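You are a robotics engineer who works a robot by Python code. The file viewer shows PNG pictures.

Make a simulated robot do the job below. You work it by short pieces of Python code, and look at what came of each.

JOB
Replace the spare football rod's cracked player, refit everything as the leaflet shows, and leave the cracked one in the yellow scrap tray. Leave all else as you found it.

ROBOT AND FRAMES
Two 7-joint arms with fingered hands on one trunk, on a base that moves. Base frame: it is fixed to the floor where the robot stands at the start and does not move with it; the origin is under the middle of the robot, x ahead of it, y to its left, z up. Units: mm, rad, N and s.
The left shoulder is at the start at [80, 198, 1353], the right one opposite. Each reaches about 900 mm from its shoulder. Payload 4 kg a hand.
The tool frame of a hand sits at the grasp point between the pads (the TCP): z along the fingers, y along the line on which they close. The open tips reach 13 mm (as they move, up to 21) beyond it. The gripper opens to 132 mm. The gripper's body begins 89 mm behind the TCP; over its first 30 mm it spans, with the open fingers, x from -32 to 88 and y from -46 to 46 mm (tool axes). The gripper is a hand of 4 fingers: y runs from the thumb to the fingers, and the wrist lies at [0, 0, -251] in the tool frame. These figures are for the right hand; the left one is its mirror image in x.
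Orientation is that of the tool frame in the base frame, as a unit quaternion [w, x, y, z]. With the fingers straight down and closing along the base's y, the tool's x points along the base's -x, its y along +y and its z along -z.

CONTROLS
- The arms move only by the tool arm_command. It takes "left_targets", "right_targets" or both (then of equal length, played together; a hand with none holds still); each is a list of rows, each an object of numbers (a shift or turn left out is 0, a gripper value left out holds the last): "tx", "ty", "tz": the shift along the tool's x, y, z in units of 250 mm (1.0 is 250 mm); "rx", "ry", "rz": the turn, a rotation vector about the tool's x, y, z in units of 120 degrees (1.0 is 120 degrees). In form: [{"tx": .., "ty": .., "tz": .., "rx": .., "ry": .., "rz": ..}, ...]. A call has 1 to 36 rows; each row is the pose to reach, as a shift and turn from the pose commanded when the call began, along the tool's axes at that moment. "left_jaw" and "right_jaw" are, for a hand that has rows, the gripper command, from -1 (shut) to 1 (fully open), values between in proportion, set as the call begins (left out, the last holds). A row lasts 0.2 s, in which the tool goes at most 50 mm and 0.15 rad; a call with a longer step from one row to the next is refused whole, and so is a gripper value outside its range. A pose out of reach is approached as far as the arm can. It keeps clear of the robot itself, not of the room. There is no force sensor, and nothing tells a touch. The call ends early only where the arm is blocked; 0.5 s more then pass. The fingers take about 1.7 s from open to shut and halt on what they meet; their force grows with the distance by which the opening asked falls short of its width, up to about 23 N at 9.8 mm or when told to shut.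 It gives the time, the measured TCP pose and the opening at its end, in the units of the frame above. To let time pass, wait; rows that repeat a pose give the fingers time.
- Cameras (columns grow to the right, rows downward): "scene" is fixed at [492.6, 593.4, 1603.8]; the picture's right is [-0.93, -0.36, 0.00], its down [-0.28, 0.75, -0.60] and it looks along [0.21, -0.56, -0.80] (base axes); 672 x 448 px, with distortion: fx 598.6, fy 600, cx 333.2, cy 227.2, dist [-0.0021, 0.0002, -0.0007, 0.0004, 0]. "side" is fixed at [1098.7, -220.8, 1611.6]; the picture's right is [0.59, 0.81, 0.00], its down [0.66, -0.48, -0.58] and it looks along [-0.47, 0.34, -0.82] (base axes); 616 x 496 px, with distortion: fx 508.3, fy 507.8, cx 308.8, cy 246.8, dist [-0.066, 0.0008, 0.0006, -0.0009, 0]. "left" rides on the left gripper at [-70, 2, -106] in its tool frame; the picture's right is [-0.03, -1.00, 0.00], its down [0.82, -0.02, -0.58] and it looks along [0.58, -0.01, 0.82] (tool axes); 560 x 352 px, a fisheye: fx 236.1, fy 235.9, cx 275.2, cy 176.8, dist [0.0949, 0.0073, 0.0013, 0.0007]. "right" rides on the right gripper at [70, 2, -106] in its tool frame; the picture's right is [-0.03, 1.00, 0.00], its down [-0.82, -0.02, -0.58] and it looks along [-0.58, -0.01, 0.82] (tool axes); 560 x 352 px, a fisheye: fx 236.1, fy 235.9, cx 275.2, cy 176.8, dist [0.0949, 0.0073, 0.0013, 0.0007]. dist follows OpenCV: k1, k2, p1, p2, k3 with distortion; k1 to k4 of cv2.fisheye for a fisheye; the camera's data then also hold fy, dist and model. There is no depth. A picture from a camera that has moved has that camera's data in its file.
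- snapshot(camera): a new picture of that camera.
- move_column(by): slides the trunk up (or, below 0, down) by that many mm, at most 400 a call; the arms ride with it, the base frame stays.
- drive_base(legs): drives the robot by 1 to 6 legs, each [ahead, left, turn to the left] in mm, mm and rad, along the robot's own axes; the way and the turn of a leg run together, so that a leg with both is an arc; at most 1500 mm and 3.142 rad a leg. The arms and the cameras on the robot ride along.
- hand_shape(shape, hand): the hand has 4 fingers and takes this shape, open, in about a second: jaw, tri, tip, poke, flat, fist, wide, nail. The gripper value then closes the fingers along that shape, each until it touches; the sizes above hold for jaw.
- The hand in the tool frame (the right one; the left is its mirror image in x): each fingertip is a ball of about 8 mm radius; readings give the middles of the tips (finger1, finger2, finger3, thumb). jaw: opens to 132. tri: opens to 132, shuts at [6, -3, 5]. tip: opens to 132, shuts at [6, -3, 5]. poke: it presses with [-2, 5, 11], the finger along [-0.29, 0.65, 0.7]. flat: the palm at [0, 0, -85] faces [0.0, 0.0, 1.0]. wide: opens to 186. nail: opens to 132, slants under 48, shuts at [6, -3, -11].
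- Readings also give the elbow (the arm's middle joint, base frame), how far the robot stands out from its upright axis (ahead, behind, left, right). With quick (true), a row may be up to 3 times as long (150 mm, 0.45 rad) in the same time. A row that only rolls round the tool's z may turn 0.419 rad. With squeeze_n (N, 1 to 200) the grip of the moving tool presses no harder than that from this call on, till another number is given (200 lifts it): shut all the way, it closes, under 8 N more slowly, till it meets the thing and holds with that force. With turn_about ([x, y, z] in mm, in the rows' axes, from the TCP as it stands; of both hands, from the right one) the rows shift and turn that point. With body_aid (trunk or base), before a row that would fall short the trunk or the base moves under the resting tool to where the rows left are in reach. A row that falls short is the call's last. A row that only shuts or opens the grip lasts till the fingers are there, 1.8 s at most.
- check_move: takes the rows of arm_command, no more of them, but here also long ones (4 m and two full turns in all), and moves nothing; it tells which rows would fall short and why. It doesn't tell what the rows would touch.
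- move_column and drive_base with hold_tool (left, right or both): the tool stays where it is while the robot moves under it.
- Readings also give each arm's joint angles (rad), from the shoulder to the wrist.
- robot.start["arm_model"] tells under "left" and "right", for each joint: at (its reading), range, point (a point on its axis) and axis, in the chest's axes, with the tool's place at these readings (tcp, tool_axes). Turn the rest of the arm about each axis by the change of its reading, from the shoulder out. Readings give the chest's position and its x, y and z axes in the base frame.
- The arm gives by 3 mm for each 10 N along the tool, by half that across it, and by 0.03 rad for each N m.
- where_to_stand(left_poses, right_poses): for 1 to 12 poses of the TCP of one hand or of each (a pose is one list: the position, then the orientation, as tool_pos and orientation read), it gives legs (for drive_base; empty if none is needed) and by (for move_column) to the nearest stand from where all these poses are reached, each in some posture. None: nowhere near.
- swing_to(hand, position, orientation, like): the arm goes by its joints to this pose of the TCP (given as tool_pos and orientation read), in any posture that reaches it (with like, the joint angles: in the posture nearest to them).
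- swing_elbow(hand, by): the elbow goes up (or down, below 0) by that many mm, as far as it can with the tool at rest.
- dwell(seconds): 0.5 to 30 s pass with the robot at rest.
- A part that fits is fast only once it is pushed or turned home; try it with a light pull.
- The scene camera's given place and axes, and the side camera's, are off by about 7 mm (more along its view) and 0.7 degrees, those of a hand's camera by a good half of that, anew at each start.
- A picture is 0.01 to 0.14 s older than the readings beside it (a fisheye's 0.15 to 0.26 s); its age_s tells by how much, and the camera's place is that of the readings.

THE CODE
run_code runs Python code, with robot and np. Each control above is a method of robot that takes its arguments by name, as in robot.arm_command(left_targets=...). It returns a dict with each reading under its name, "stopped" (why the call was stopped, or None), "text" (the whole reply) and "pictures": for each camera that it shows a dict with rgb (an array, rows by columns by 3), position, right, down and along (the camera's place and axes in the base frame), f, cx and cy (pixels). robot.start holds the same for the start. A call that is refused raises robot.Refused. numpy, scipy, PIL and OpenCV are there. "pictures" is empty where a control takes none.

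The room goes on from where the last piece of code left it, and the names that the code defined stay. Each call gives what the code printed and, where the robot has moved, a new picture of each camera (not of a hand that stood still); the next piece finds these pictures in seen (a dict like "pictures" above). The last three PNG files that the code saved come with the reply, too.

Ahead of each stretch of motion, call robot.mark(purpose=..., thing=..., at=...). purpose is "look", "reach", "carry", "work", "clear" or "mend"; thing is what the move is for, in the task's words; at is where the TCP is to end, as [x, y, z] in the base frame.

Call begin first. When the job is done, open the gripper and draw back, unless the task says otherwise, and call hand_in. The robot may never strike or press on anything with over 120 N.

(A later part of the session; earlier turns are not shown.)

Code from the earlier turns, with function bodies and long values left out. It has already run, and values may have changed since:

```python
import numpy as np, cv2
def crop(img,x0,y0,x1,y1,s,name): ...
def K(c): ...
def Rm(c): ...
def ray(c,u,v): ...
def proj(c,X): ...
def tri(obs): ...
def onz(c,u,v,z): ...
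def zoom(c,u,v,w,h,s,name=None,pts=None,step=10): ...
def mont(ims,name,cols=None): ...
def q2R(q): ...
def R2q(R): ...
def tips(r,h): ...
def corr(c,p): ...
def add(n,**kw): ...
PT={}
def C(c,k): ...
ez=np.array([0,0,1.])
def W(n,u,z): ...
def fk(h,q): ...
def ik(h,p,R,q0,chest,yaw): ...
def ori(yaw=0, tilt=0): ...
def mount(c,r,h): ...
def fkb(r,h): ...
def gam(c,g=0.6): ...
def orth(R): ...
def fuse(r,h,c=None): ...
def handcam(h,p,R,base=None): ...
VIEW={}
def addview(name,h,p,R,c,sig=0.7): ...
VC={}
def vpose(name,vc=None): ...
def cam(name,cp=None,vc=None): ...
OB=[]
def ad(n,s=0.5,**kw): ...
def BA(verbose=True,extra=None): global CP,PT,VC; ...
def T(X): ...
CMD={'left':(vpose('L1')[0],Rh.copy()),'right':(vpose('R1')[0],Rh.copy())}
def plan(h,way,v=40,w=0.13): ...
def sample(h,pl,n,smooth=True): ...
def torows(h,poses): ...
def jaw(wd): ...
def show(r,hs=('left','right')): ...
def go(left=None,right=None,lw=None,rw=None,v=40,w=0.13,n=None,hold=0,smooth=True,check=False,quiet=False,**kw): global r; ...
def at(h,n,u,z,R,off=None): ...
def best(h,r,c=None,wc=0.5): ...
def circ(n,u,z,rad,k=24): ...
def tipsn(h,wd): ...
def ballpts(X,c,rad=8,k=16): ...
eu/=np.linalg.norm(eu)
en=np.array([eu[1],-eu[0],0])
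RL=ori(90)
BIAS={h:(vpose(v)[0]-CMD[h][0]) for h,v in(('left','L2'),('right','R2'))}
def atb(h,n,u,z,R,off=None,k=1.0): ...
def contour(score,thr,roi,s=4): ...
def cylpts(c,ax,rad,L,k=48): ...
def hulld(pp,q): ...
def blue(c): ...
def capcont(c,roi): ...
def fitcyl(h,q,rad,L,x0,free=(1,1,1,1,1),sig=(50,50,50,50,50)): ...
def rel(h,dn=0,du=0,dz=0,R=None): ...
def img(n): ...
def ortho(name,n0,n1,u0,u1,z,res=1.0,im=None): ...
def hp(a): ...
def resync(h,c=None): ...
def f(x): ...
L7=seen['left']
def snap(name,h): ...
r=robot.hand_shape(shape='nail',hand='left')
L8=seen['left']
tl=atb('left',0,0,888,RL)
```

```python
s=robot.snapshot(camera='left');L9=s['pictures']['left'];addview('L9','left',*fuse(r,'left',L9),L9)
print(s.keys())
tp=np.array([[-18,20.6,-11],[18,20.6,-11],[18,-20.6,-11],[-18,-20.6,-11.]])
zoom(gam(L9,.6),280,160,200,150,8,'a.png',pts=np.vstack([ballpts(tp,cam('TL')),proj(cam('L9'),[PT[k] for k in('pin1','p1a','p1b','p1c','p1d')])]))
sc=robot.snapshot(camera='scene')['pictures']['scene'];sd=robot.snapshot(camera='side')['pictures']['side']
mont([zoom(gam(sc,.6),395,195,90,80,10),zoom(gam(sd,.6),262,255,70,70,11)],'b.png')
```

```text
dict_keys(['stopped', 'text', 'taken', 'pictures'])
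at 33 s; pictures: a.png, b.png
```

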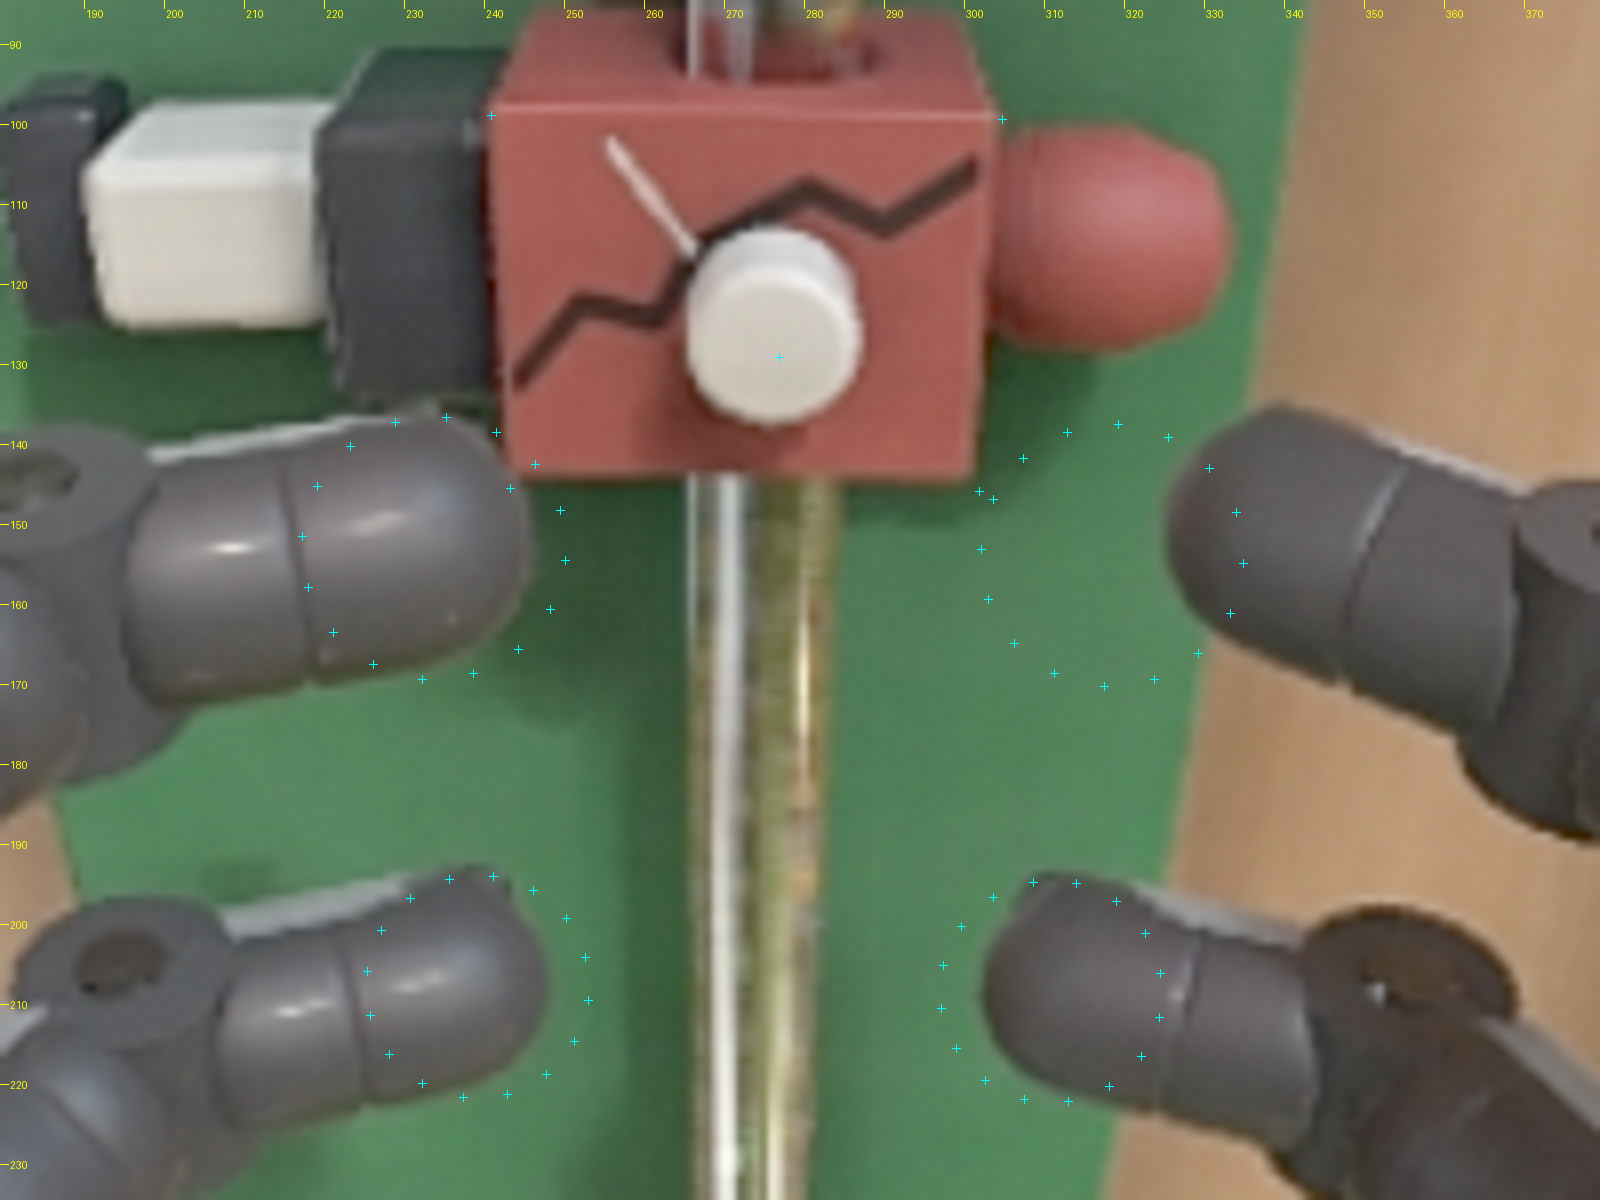

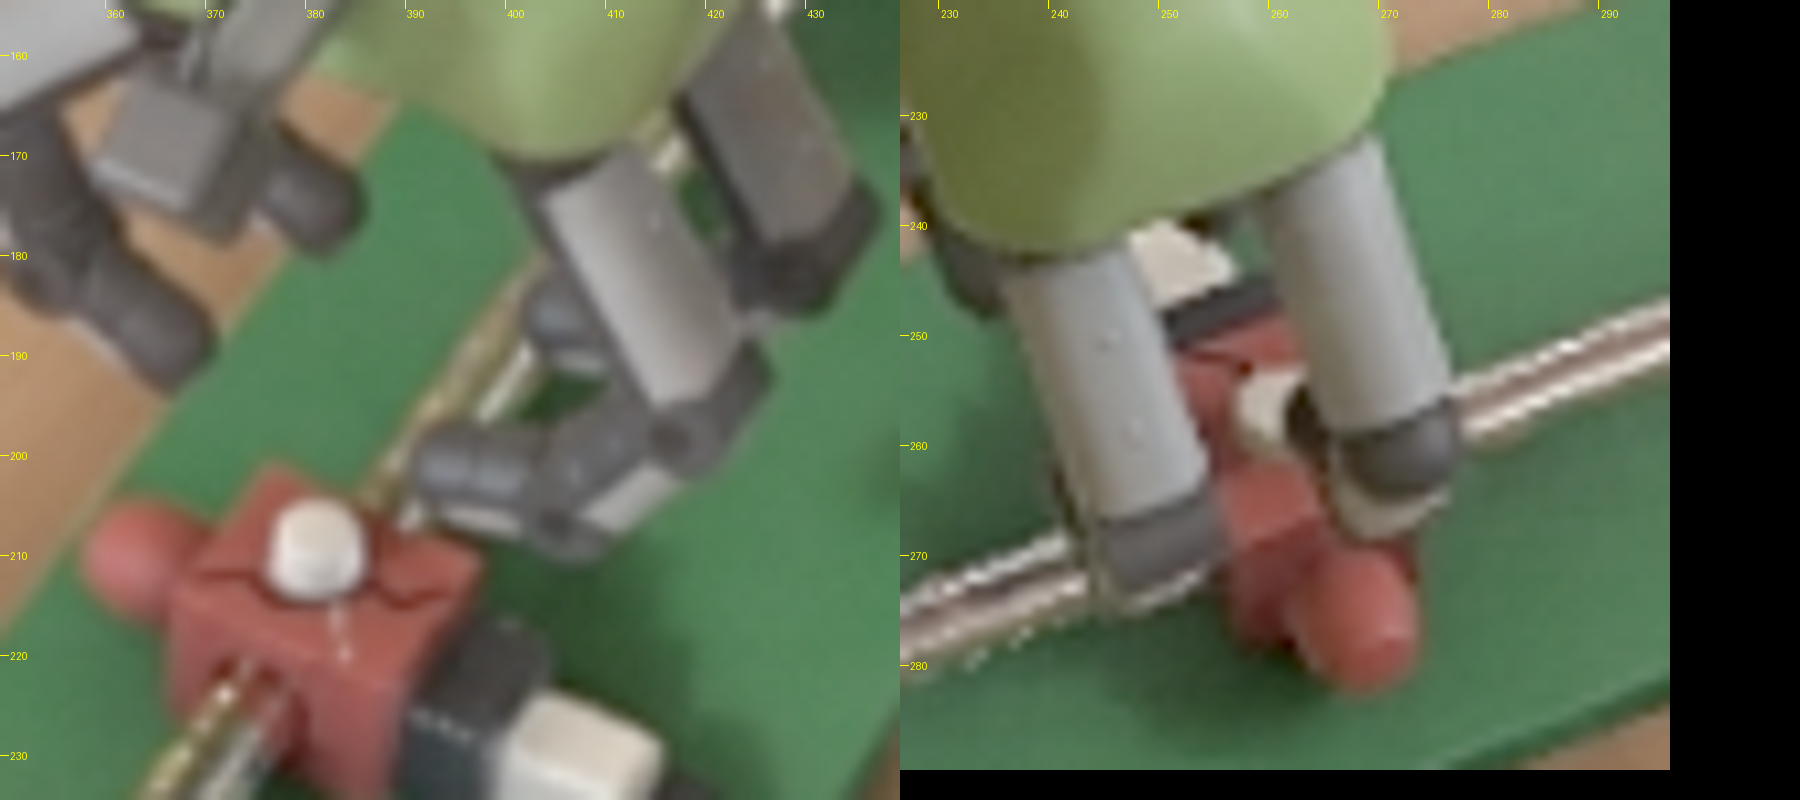

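```python
del VIEW['L9'],VC['L9']
BIAS['left']=-0.7*en+0.2*eu+1.5*ez
PINN=np.array([-18,0,0.])
tl=atb('left',0,0,867.5,RL,PINN)
go(left=[tl],n=4)
```

```text
t 33.7 stopped None chest z 1349.4
left at [  0.2 -17.1 866.3] meas-cmd [-0.5  1.1  0.3] rot [0.07 0.09 0.06] w 20.4 
  tips [[-18.4, 18.6, -11.2], [17.8, 18.8, -11.2], [17.9, -18.2, -10.8], [-18.2, -19.1, -10.6]] 
  q [-0.201, -0.428, 0.883, 1.421, 2.234, 2.395, -0.705]
at 34 s; pictures: scene, left, side
```

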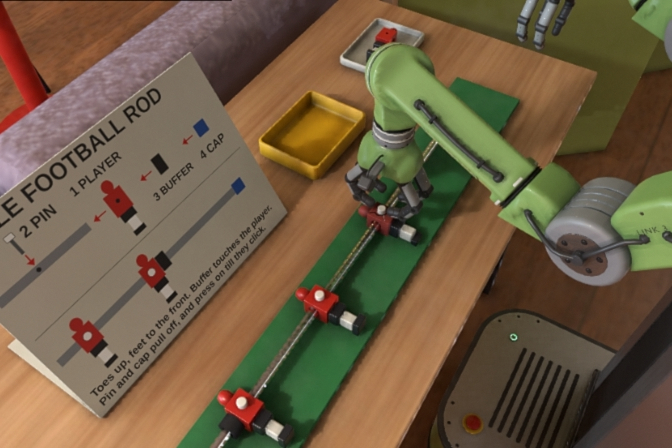

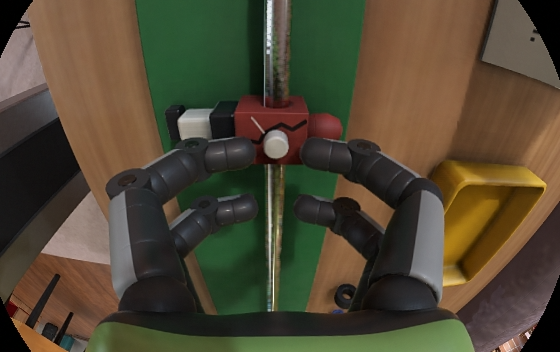

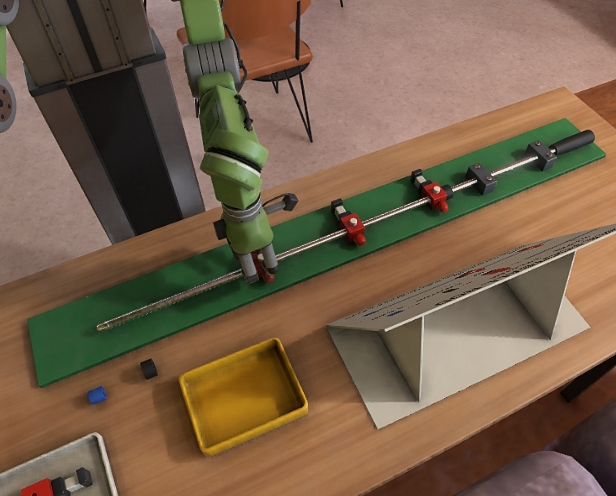

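```python
L10=seen['left'];addview('L10','left',*fuse(r,'left',L10),L10)
tp=np.array([[-18,18.7,-11],[18,18.7,-11],[18,-18.7,-11],[-18,-18.7,-11.]])
zoom(gam(L10,.6),278,140,130,100,12,'a.png',pts=np.vstack([ballpts(tp,cam('TL')),proj(cam('L10'),[PT[k] for k in('pin1','p1a','p1b','p1c','p1d')])]))
mont([zoom(gam(L8,.6),274,108,80,70,10,pts=proj(cam('L8'),list(PT.values()))),zoom(gam(seen['scene'],.6),385,205,70,60,12)],'b.png')
```

```text
at 34 s; pictures: a.png, b.png
```

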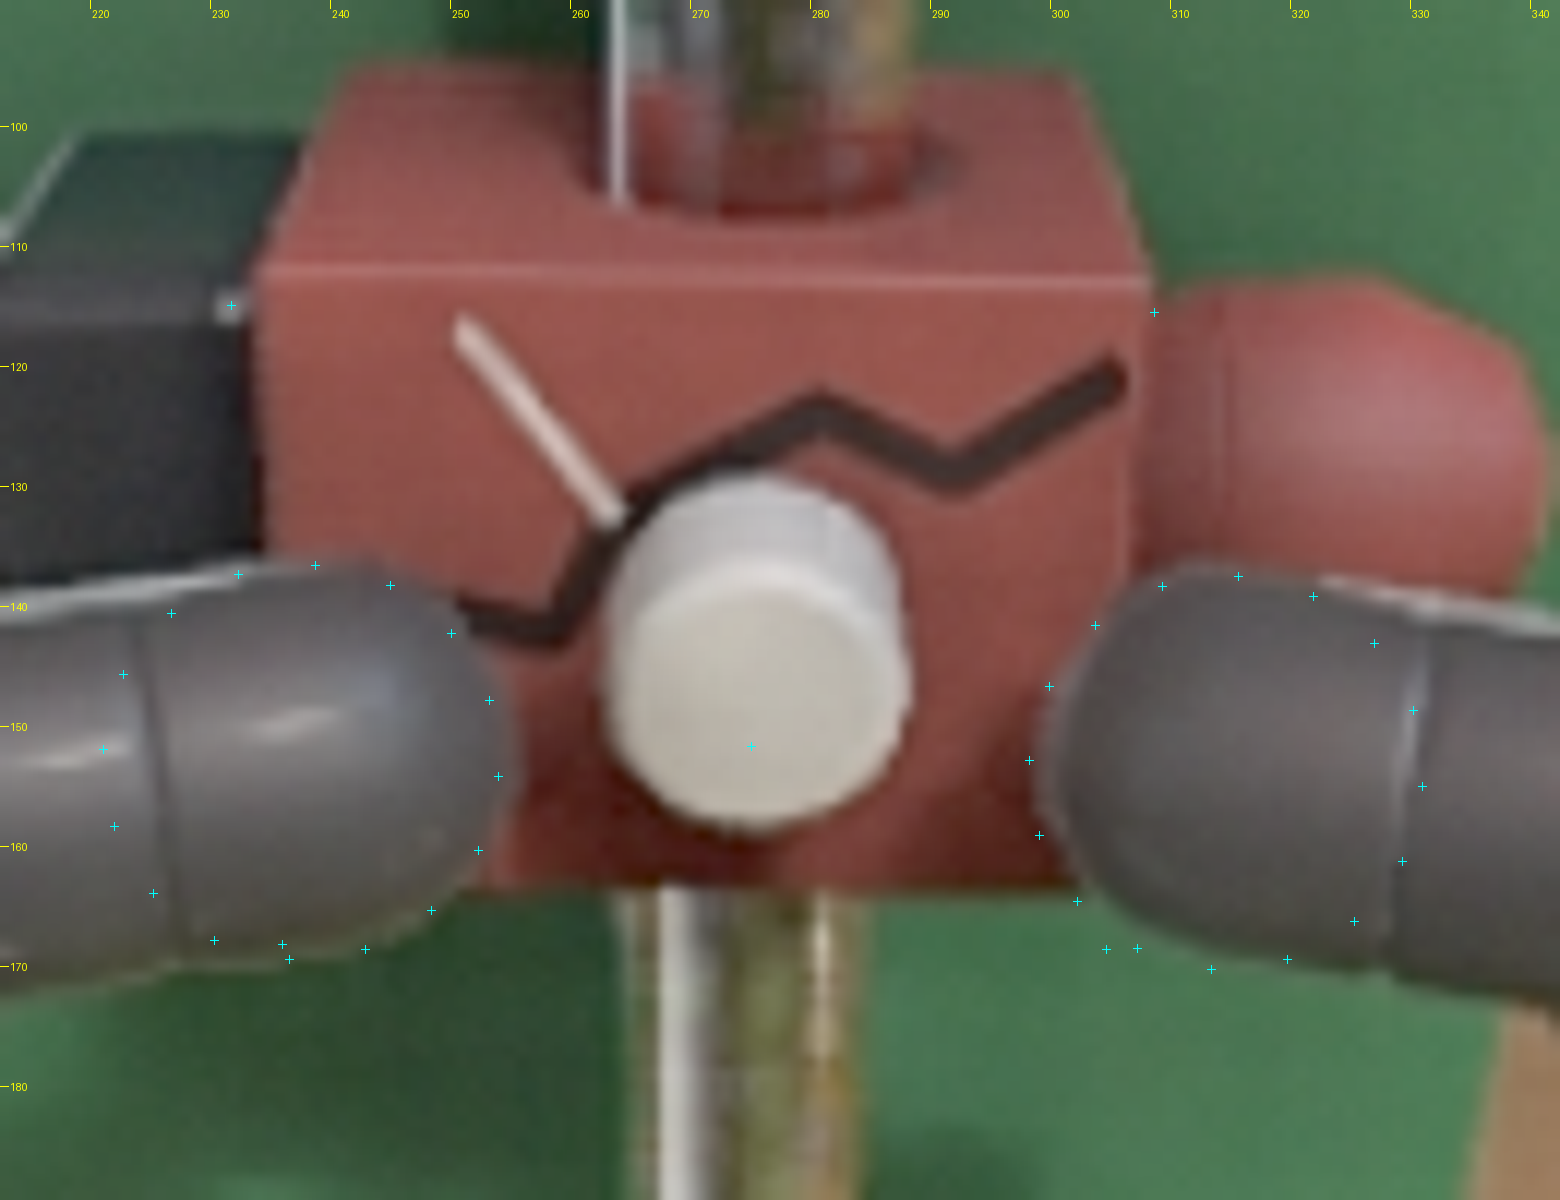

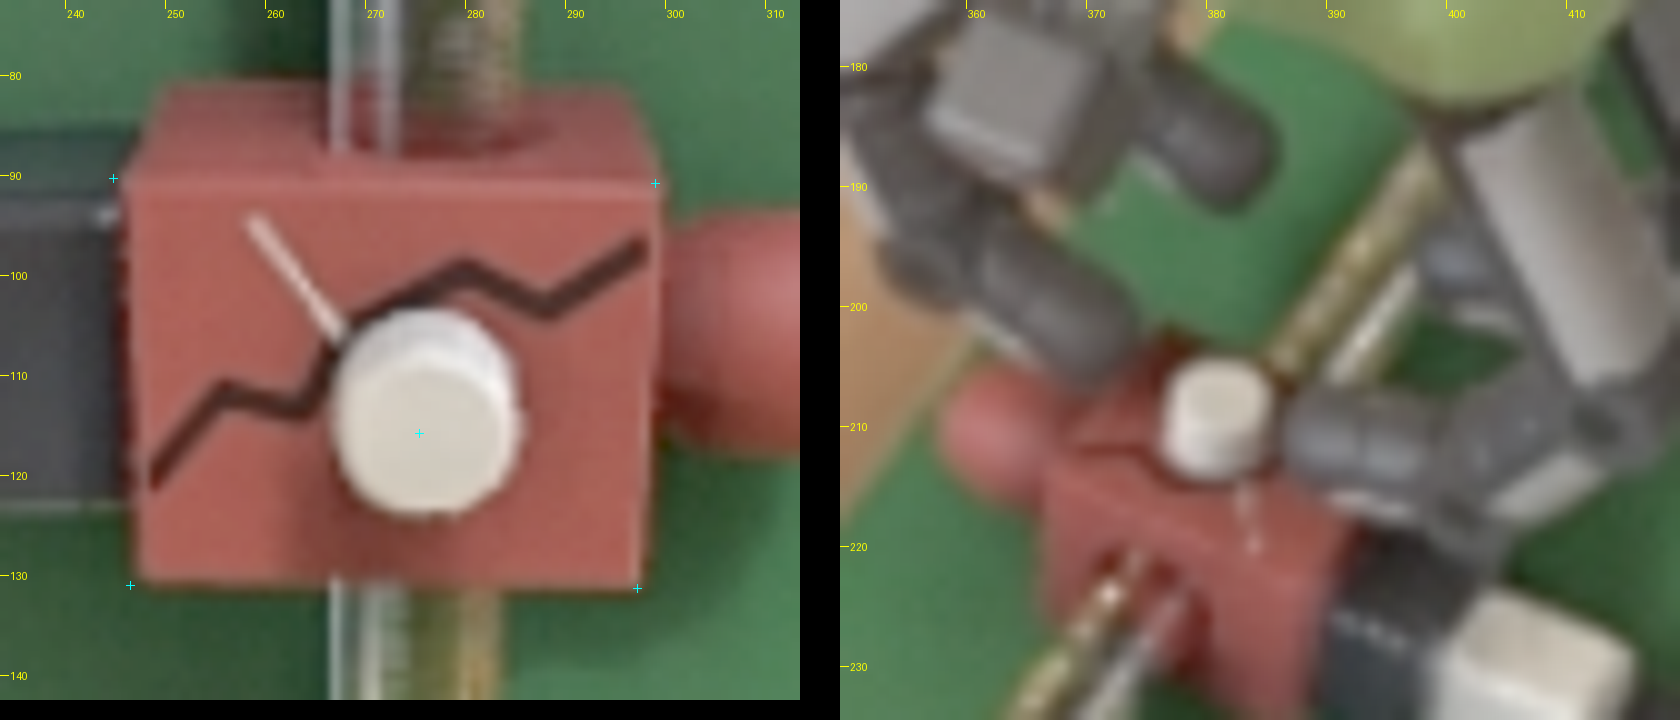

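```python
ad('p1c',L10=(233.7,111.7),L8=(245.7,90.7),L3=(222.3,61));ad('p1b',L10=(308.5,113),L8=(299.7,91.3),L3=(317.3,62.3))
ad('p1a',L8=(297.7,131.4),L3=(311.3,131.3));ad('p1d',L8=(247,130.4),L3=(226.7,130.4));ad('pin1',L10=(275.6,147.6),L8=(276,115.7),L3=(275,103.5))
ad('k1',.35,L10=(251,117),L8=(258.7,94.6),L3=(243.7,66.7),L2=(262,72.6),L1=(253.7,75))
ad('k2',.35,L10=(280.5,123.5),L8=(279.7,99.4),L3=(282,75.5),L2=(284.3,77.3),L1=(257.8,56))
ad('k3',.35,L10=(291.5,129),L8=(288,103.3),L3=(296,83.3),L2=(292.7,82),L1=(261,47.5))
used={o[0] for o in OB}|{o[1][0] for o in OB if not isinstance(o[1],str)}
VALL=VIEW;VCALL=VC
def BA2(**k):
    global VIEW,VC
    used={o[0] for o in OB}|{o[1][0] for o in OB if not isinstance(o[1],str)}
    VA,CA=VIEW,VC;VIEW={a:b for a,b in VA.items() if a in used};VC={a:CA[a] for a in VIEW}
    try: BA(**k)
    finally: CA.update(VC);VIEW,VC=VA,CA
BA2()
p,R=vpose('L10');print('tcp',T(p),'pin top in tool',(R.T@(PT['pin1']-p)).round(1),'body top',(R.T@(PT['p1b']-p)).round(1),'cmd',T(CMD['left'][0]))
```

```text
scene [-0.56 -0.06  0.02] [ 2.  -5.4  0.7]
side [-0.13  0.46 -0.43] [-3.4  0.7 -0.1]
right [ 0.04 -0.07 -0.17] [1.2 0.5 6.2]
left [ 0.11  0.19 -0.62] [ 0.3 -1.1 -6.2]
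L0 [-0.    0.    0.01] [-0.8 -0.4 -0.1]
R0 [ 0.01 -0.02  0.07] [ 0.7  0.7 -0.4]
L1 [-0.02 -0.01 -0.05] [ 0.3 -0.4  0. ]
R1 [-0.    0.01 -0.05] [ 0.5  0.4 -0.1]
L2 [-0.02  0.01 -0.04] [ 0.5  0.1 -0. ]
R2 [ 0.01  0.01 -0.  ] [-0.3  0.3 -0.3]
L3 [-0.01  0.    0.02] [-0.7 -0.1 -0.3]
L8 [0.   0.   0.01] [-0.2  0.4 -0. ]
L10 [0.01 0.   0.01] [-0.  -0.8  2. ]
cap [0.2, -295.7, 848.7]; k1 [-12.6, 13.0, 864.3]; k2 [2.7, 9.7, 864.6]; k3 [8.6, 6.8, 865.0]; matA [49.2, -413.6, 831.5]; matB [-84.7, -414.1, 831.4]; newhole [224.1, -437.8, 857.0]; p1a [17.2, -15.5, 864.1]; p1b [16.8, 15.8, 864.0]; p1c [-21.5, 15.8, 864.0]; p1d [-21.8, -15.6, 864.0]; p2a [16.5, 168.9, 864.1]; p2b [16.4, 199.8, 864.0]; p2c [-21.4, 199.4, 864.1]; p2d [-21.6, 168.8, 864.1]; p3a [16.9, 353.1, 864.1]; p3b [15.7, 384.9, 864.1]; p3c [-21.6, 384.5, 864.1]; p3d [-21.7, 353.2, 864.1]; pin1 [0.2, 0.2, 873.2]; pin2 [0.2, 184.3, 873.2]; pin3 [0.3, 369.1, 873.1]; wt1 [168.5, -342.3, 833.5]; ytA [264.5, -200.2, 853.4]; ytB [143.7, -198.2, 853.5]; ytC [148.7, -36.0, 853.5]; ytD [267.5, -39.1, 853.4]
[('S', 'p1c', [1.6, -0.5]), ('S', 'p1d', [-0.1, 0.8]), ('D', 'L1', [1.4, 0.1]), ('D', 'R1', [-1.4, -0.5]), ('D', 'p1b', [1.5, -0.4]), ('R0', 'wt1', [0.1, 3.4])]
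tcp [  0.6 -17.9 867.8] pin top in tool [-18.1   0.4  -5.3] body top [-33.6 -16.2   3.8] cmd [  0.7 -18.2 866. ]
at 34 s; pictures: none, as the robot has not moved
```

```python
tl=rel('left',dn=-0.6,dz=-5.3)
robot.mark(purpose="reach",thing="pin of the cracked player",at=list(tl[0]))
go(left=[tl],n=2)
go(left=[rel('left')],lw=0,n=1,squeeze_n=16)
PINON=CMD['left']
```

```text
t 34.4 stopped None chest z 1349.5
left at [  0.3 -19.1 861.8] meas-cmd [ 0.2 -0.9  1.1] rot [0.07 0.09 0.06] w 21.2 
  tips [[-18.4, 18.6, -11.2], [17.5, 18.2, -10.9], [17.7, -19.8, -11.0], [-18.2, -19.1, -10.6]] 
  q [-0.204, -0.426, 0.866, 1.426, 2.248, 2.375, -0.688]
t 35.5 stopped None chest z 1349.4
left at [  0.1 -19.3 862. ] meas-cmd [ 0.  -1.1  1.3] rot [0.16 0.01 0.06] w 6.7 
  tips [[-17.9, 13.7, -11.0], [17.3, 7.3, -9.9], [18.1, -6.8, -9.4], [-17.1, -15.0, -11.0]] 
  q [-0.204, -0.426, 0.866, 1.426, 2.248, 2.377, -0.686]
at 36 s; pictures: scene, left, side
```

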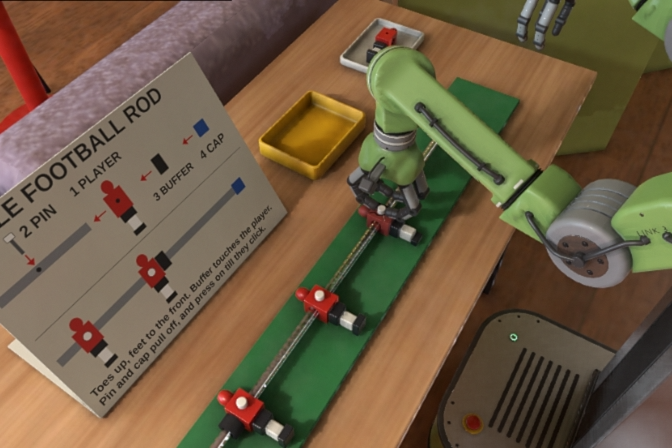

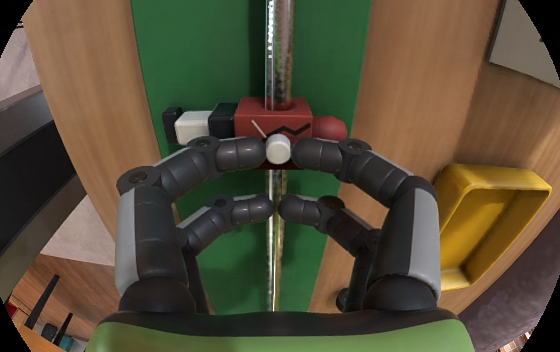

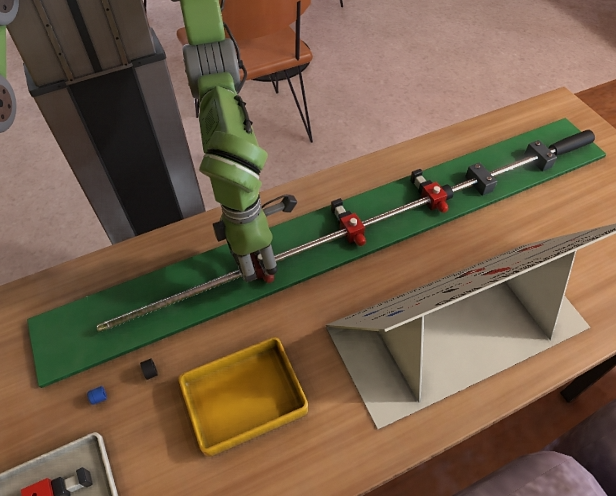

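```python
L11=seen['left'];addview('L11','left',*fuse(r,'left',L11),L11)
tp=np.array(r['left_fingertips'])
zoom(gam(L11,.6),278,145,130,100,10,'a.png',pts=np.vstack([ballpts(tp,cam('TL')),proj(cam('L11'),[PT[k] for k in('pin1','p1a','p1b','p1c','p1d','k1','k2','k3')])]))
mont([zoom(gam(seen['scene'],.6),385,208,60,50,14,pts=proj(cam('S'),tips(r,'left')))],'b.png')
```

```text
at 36 s; pictures: a.png, b.png
```

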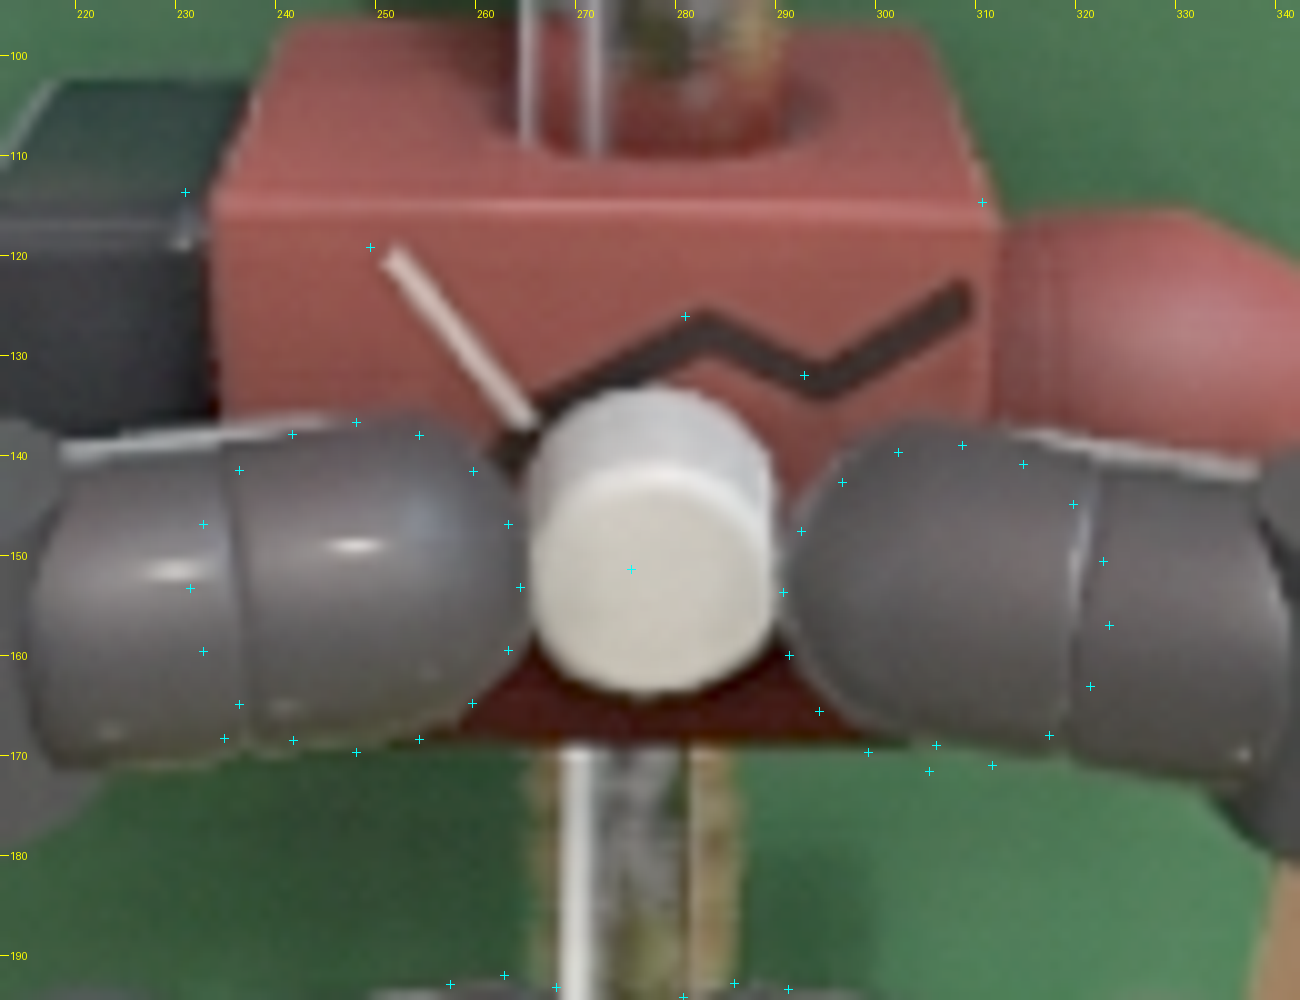

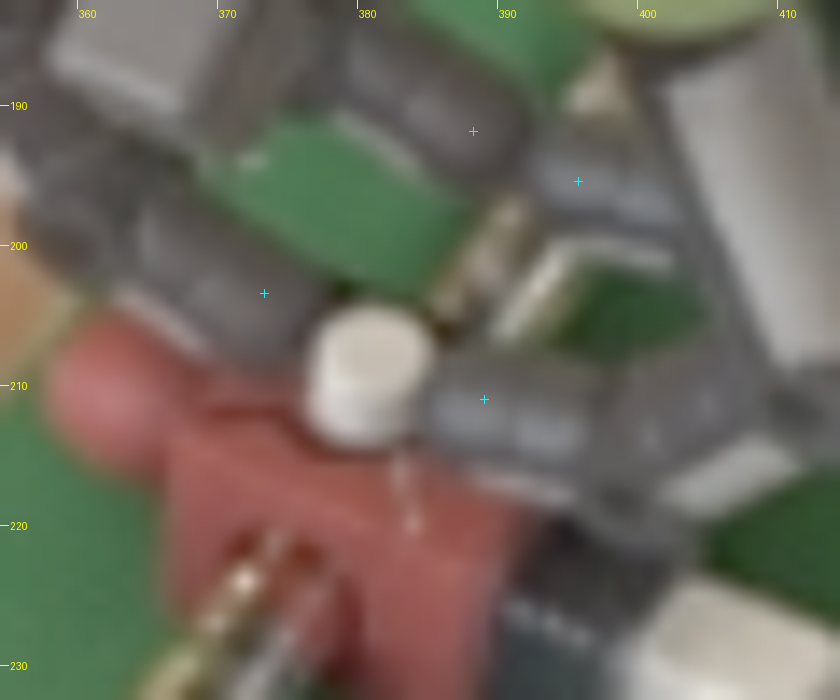

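```python
tl=rel('left',dz=14)
robot.mark(purpose="work",thing="pin: pull it out",at=list(CMD['left'][0]+48*ez))
go(left=[tl],n=5)
snap('L12','left')
tp=np.array(r['left_fingertips'])
zoom(gam(L12,.6),278,145,130,100,10,'a.png',pts=np.vstack([ballpts(tp,cam('TL')),proj(cam('L12'),[PT[k] for k in('pin1','p1a','p1b','p1c','p1d','k1','k2','k3')])]))
```

```text
t 36.8 stopped None chest z 1348.9
left at [ -2.9 -18.5 872.8] meas-cmd [-3.  -0.3 -1.9] rot [-0.26  0.22  0.06] w 2.4 
  tips [[-18.2, 11.2, -9.9], [18.4, 6.4, -12.3], [18.1, -5.8, -11.6], [-19.8, -12.1, -9.7]] 
  q [-0.204, -0.449, 0.909, 1.431, 2.215, 2.428, -0.723]
at 37 s; pictures: scene, left, side, a.png
```

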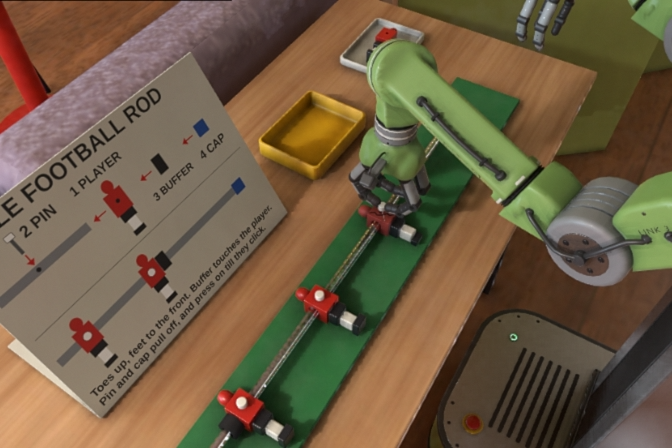

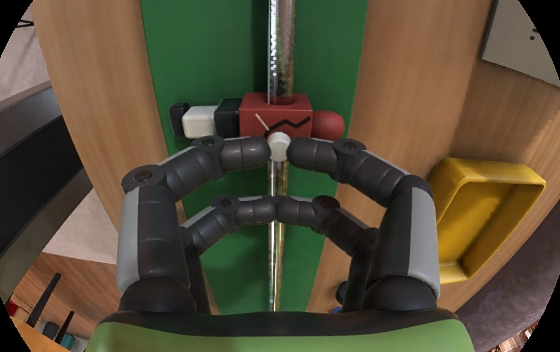

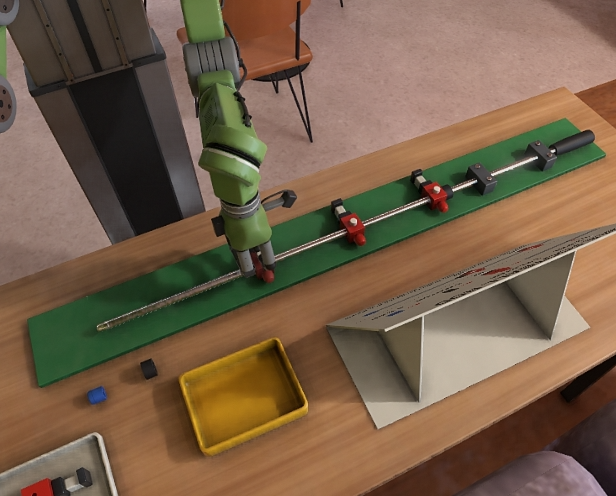

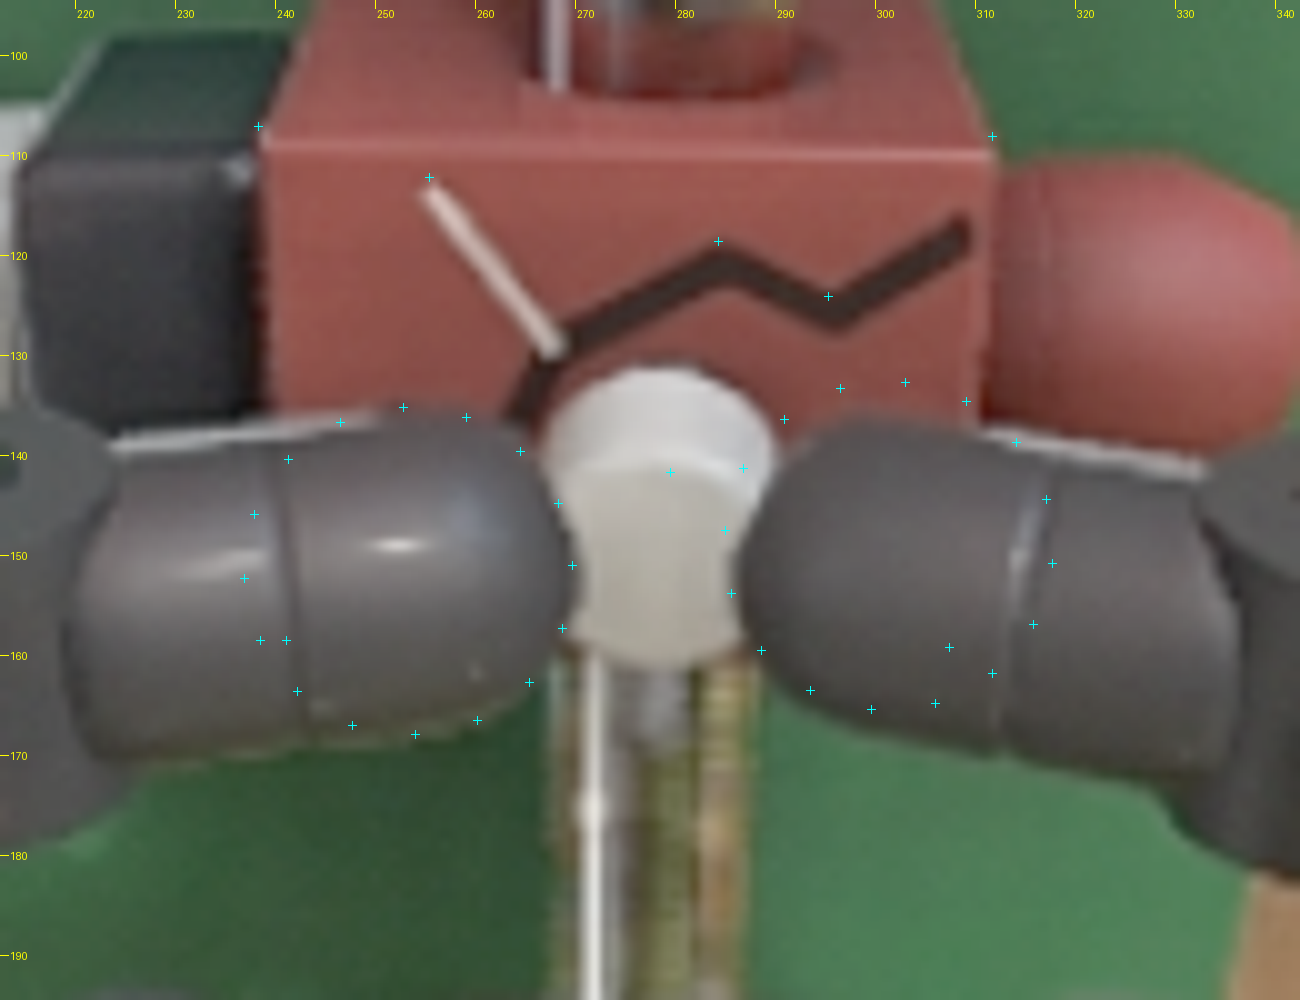

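```python
robot.mark(purpose="mend",thing="pin: take its head deeper in the pinch",at=list(CMD['left'][0]-7*ez))
go(left=[rel('left',dn=0.5,dz=-3)],lw=20,n=1,hold=3)
snap('L13','left')
tp=np.array(r['left_fingertips'])
pl=[PT['pin1']+k*ez for k in (0,4,8,12)]
zoom(gam(L13,.6),278,145,130,100,10,'a.png',pts=np.vstack([ballpts(tp,cam('TL')),proj(cam('L13'),pl+[PT[k] for k in('p1a','p1b','p1c','p1d','k1','k2','k3')])]))
sc=robot.snapshot(camera='scene')['pictures']['scene']
mont([zoom(gam(sc,.6),385,205,60,50,14,pts=proj(cam('S'),pl))],'b.png')
```

```text
t 38.1 stopped None chest z 1348.9
left at [  0.  -17.7 872.7] meas-cmd [-0.6  0.5  1. ] rot [0.07 0.09 0.15] w 18.7 
  tips [[-18.8, 18.2, -10.2], [18.5, 16.4, -10.6], [18.1, -17.3, -11.8], [-18.6, -19.2, -11.1]] 
  q [-0.204, -0.442, 0.908, 1.426, 2.213, 2.423, -0.721]
at 38 s; pictures: scene, left, side, a.png, b.png
```

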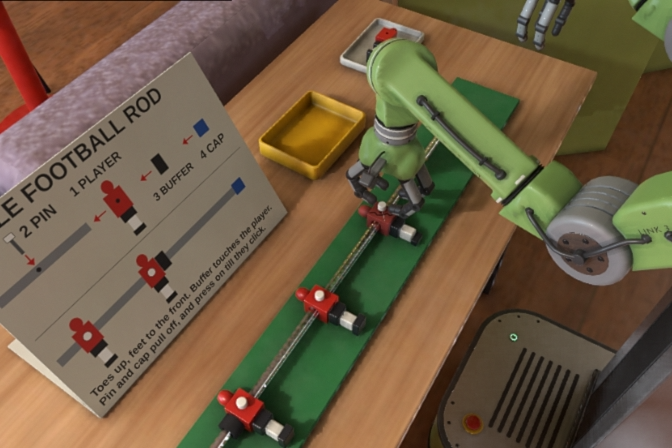

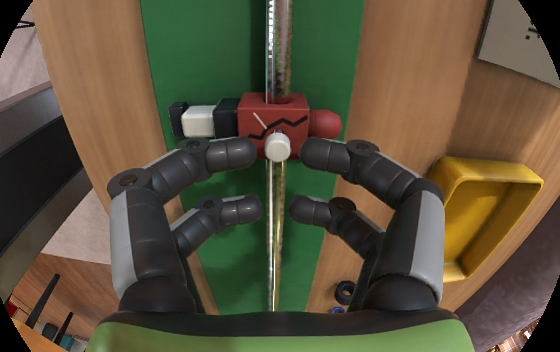

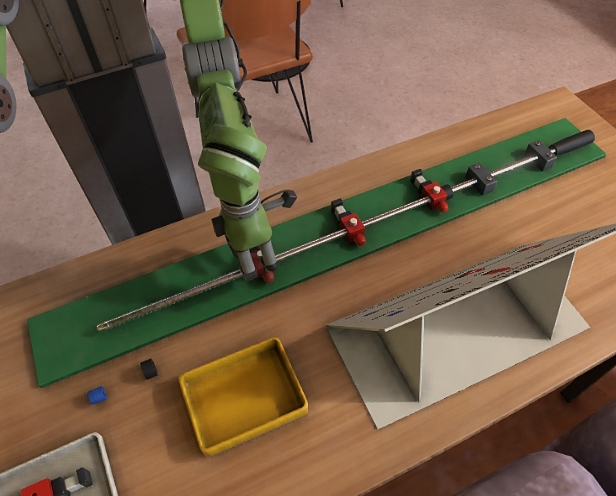

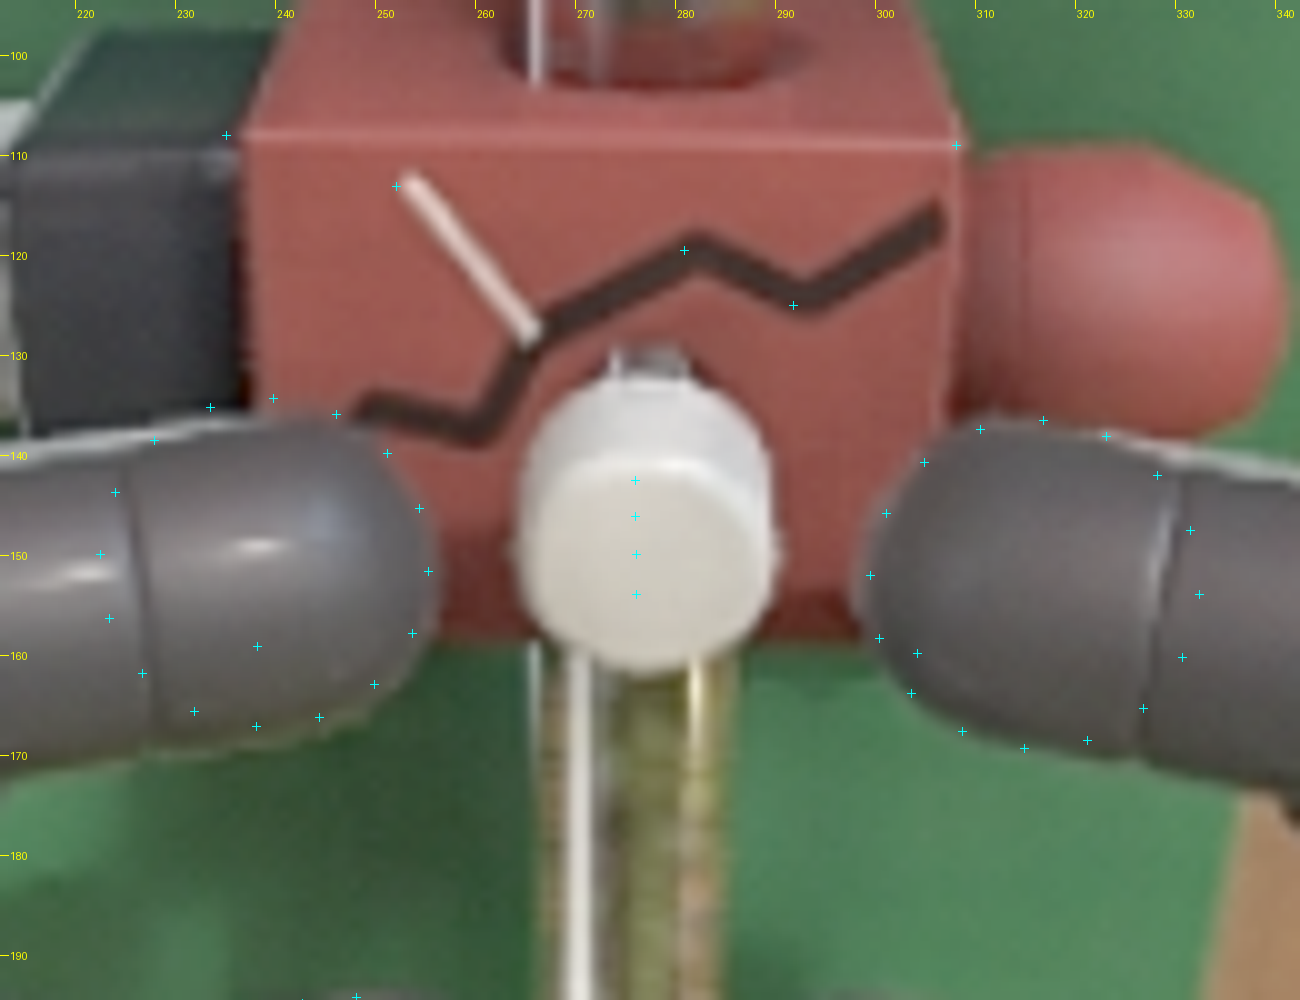

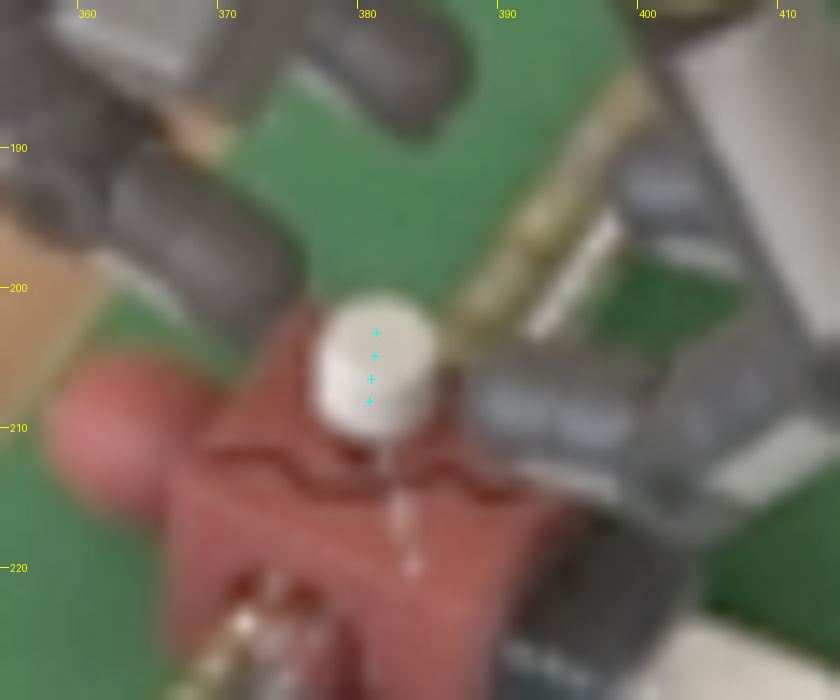

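```python
go(left=[rel('left',dz=-5.2)],n=2)
go(left=[rel('left')],lw=0,n=1,hold=2,squeeze_n=200)
snap('L14','left');PIN9=CMD['left']
tl=rel('left',dz=36)
robot.mark(purpose="work",thing="pin: pull it out",at=list(tl[0]))
go(left=[tl],n=8)
snap('L15','left')
mont([zoom(gam(L14,.6),278,135,110,110,8),zoom(gam(L15,.6),278,135,110,110,8)],'a.png')
sc=robot.snapshot(camera='scene')['pictures']['scene']
pl=[W(0,0,z) for z in (864,880,890,900,910)]
mont([zoom(gam(sc,.6),385,200,60,60,14,pts=proj(cam('S'),pl))],'b.png')
```

```text
t 38.7 stopped None chest z 1348.9
left at [ -0.5 -16.8 867.9] meas-cmd [-1.1  1.4  1.4] rot [0.07 0.09 0.15] w 19.4 
  tips [[-18.8, 18.2, -10.2], [18.6, 17.4, -10.9], [17.4, -17.6, -11.7], [-18.6, -19.2, -11.1]] 
  q [-0.204, -0.433, 0.885, 1.428, 2.231, 2.4, -0.705]
t 40.2 stopped None chest z 1348.8
left at [ -0.8 -16.6 867.7] meas-cmd [-1.4  1.6  1.2] rot [0.07 0.09 0.15] w 4.5 
  tips [[-18.0, 9.8, -12.1], [17.4, 6.4, -12.6], [18.0, -6.1, -11.6], [-18.8, -12.2, -12.3]] 
  q [-0.202, -0.435, 0.885, 1.428, 2.232, 2.398, -0.703]
t 42.2 stopped None chest z 1348.9
left at [ -2.  -17.1 903.5] meas-cmd [-2.6  1.1  1. ] rot [0.07 0.09 0.15] w 3.7 
  tips [[-17.9, 9.9, -11.2], [17.4, 6.4, -12.6], [18.0, -6.1, -11.6], [-19.1, -13.6, -10.2]] 
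  q [-0.202, -0.487, 1.03, 1.408, 2.122, 2.543, -0.813]
at 42 s; pictures: scene, left, side, a.png, b.png
```

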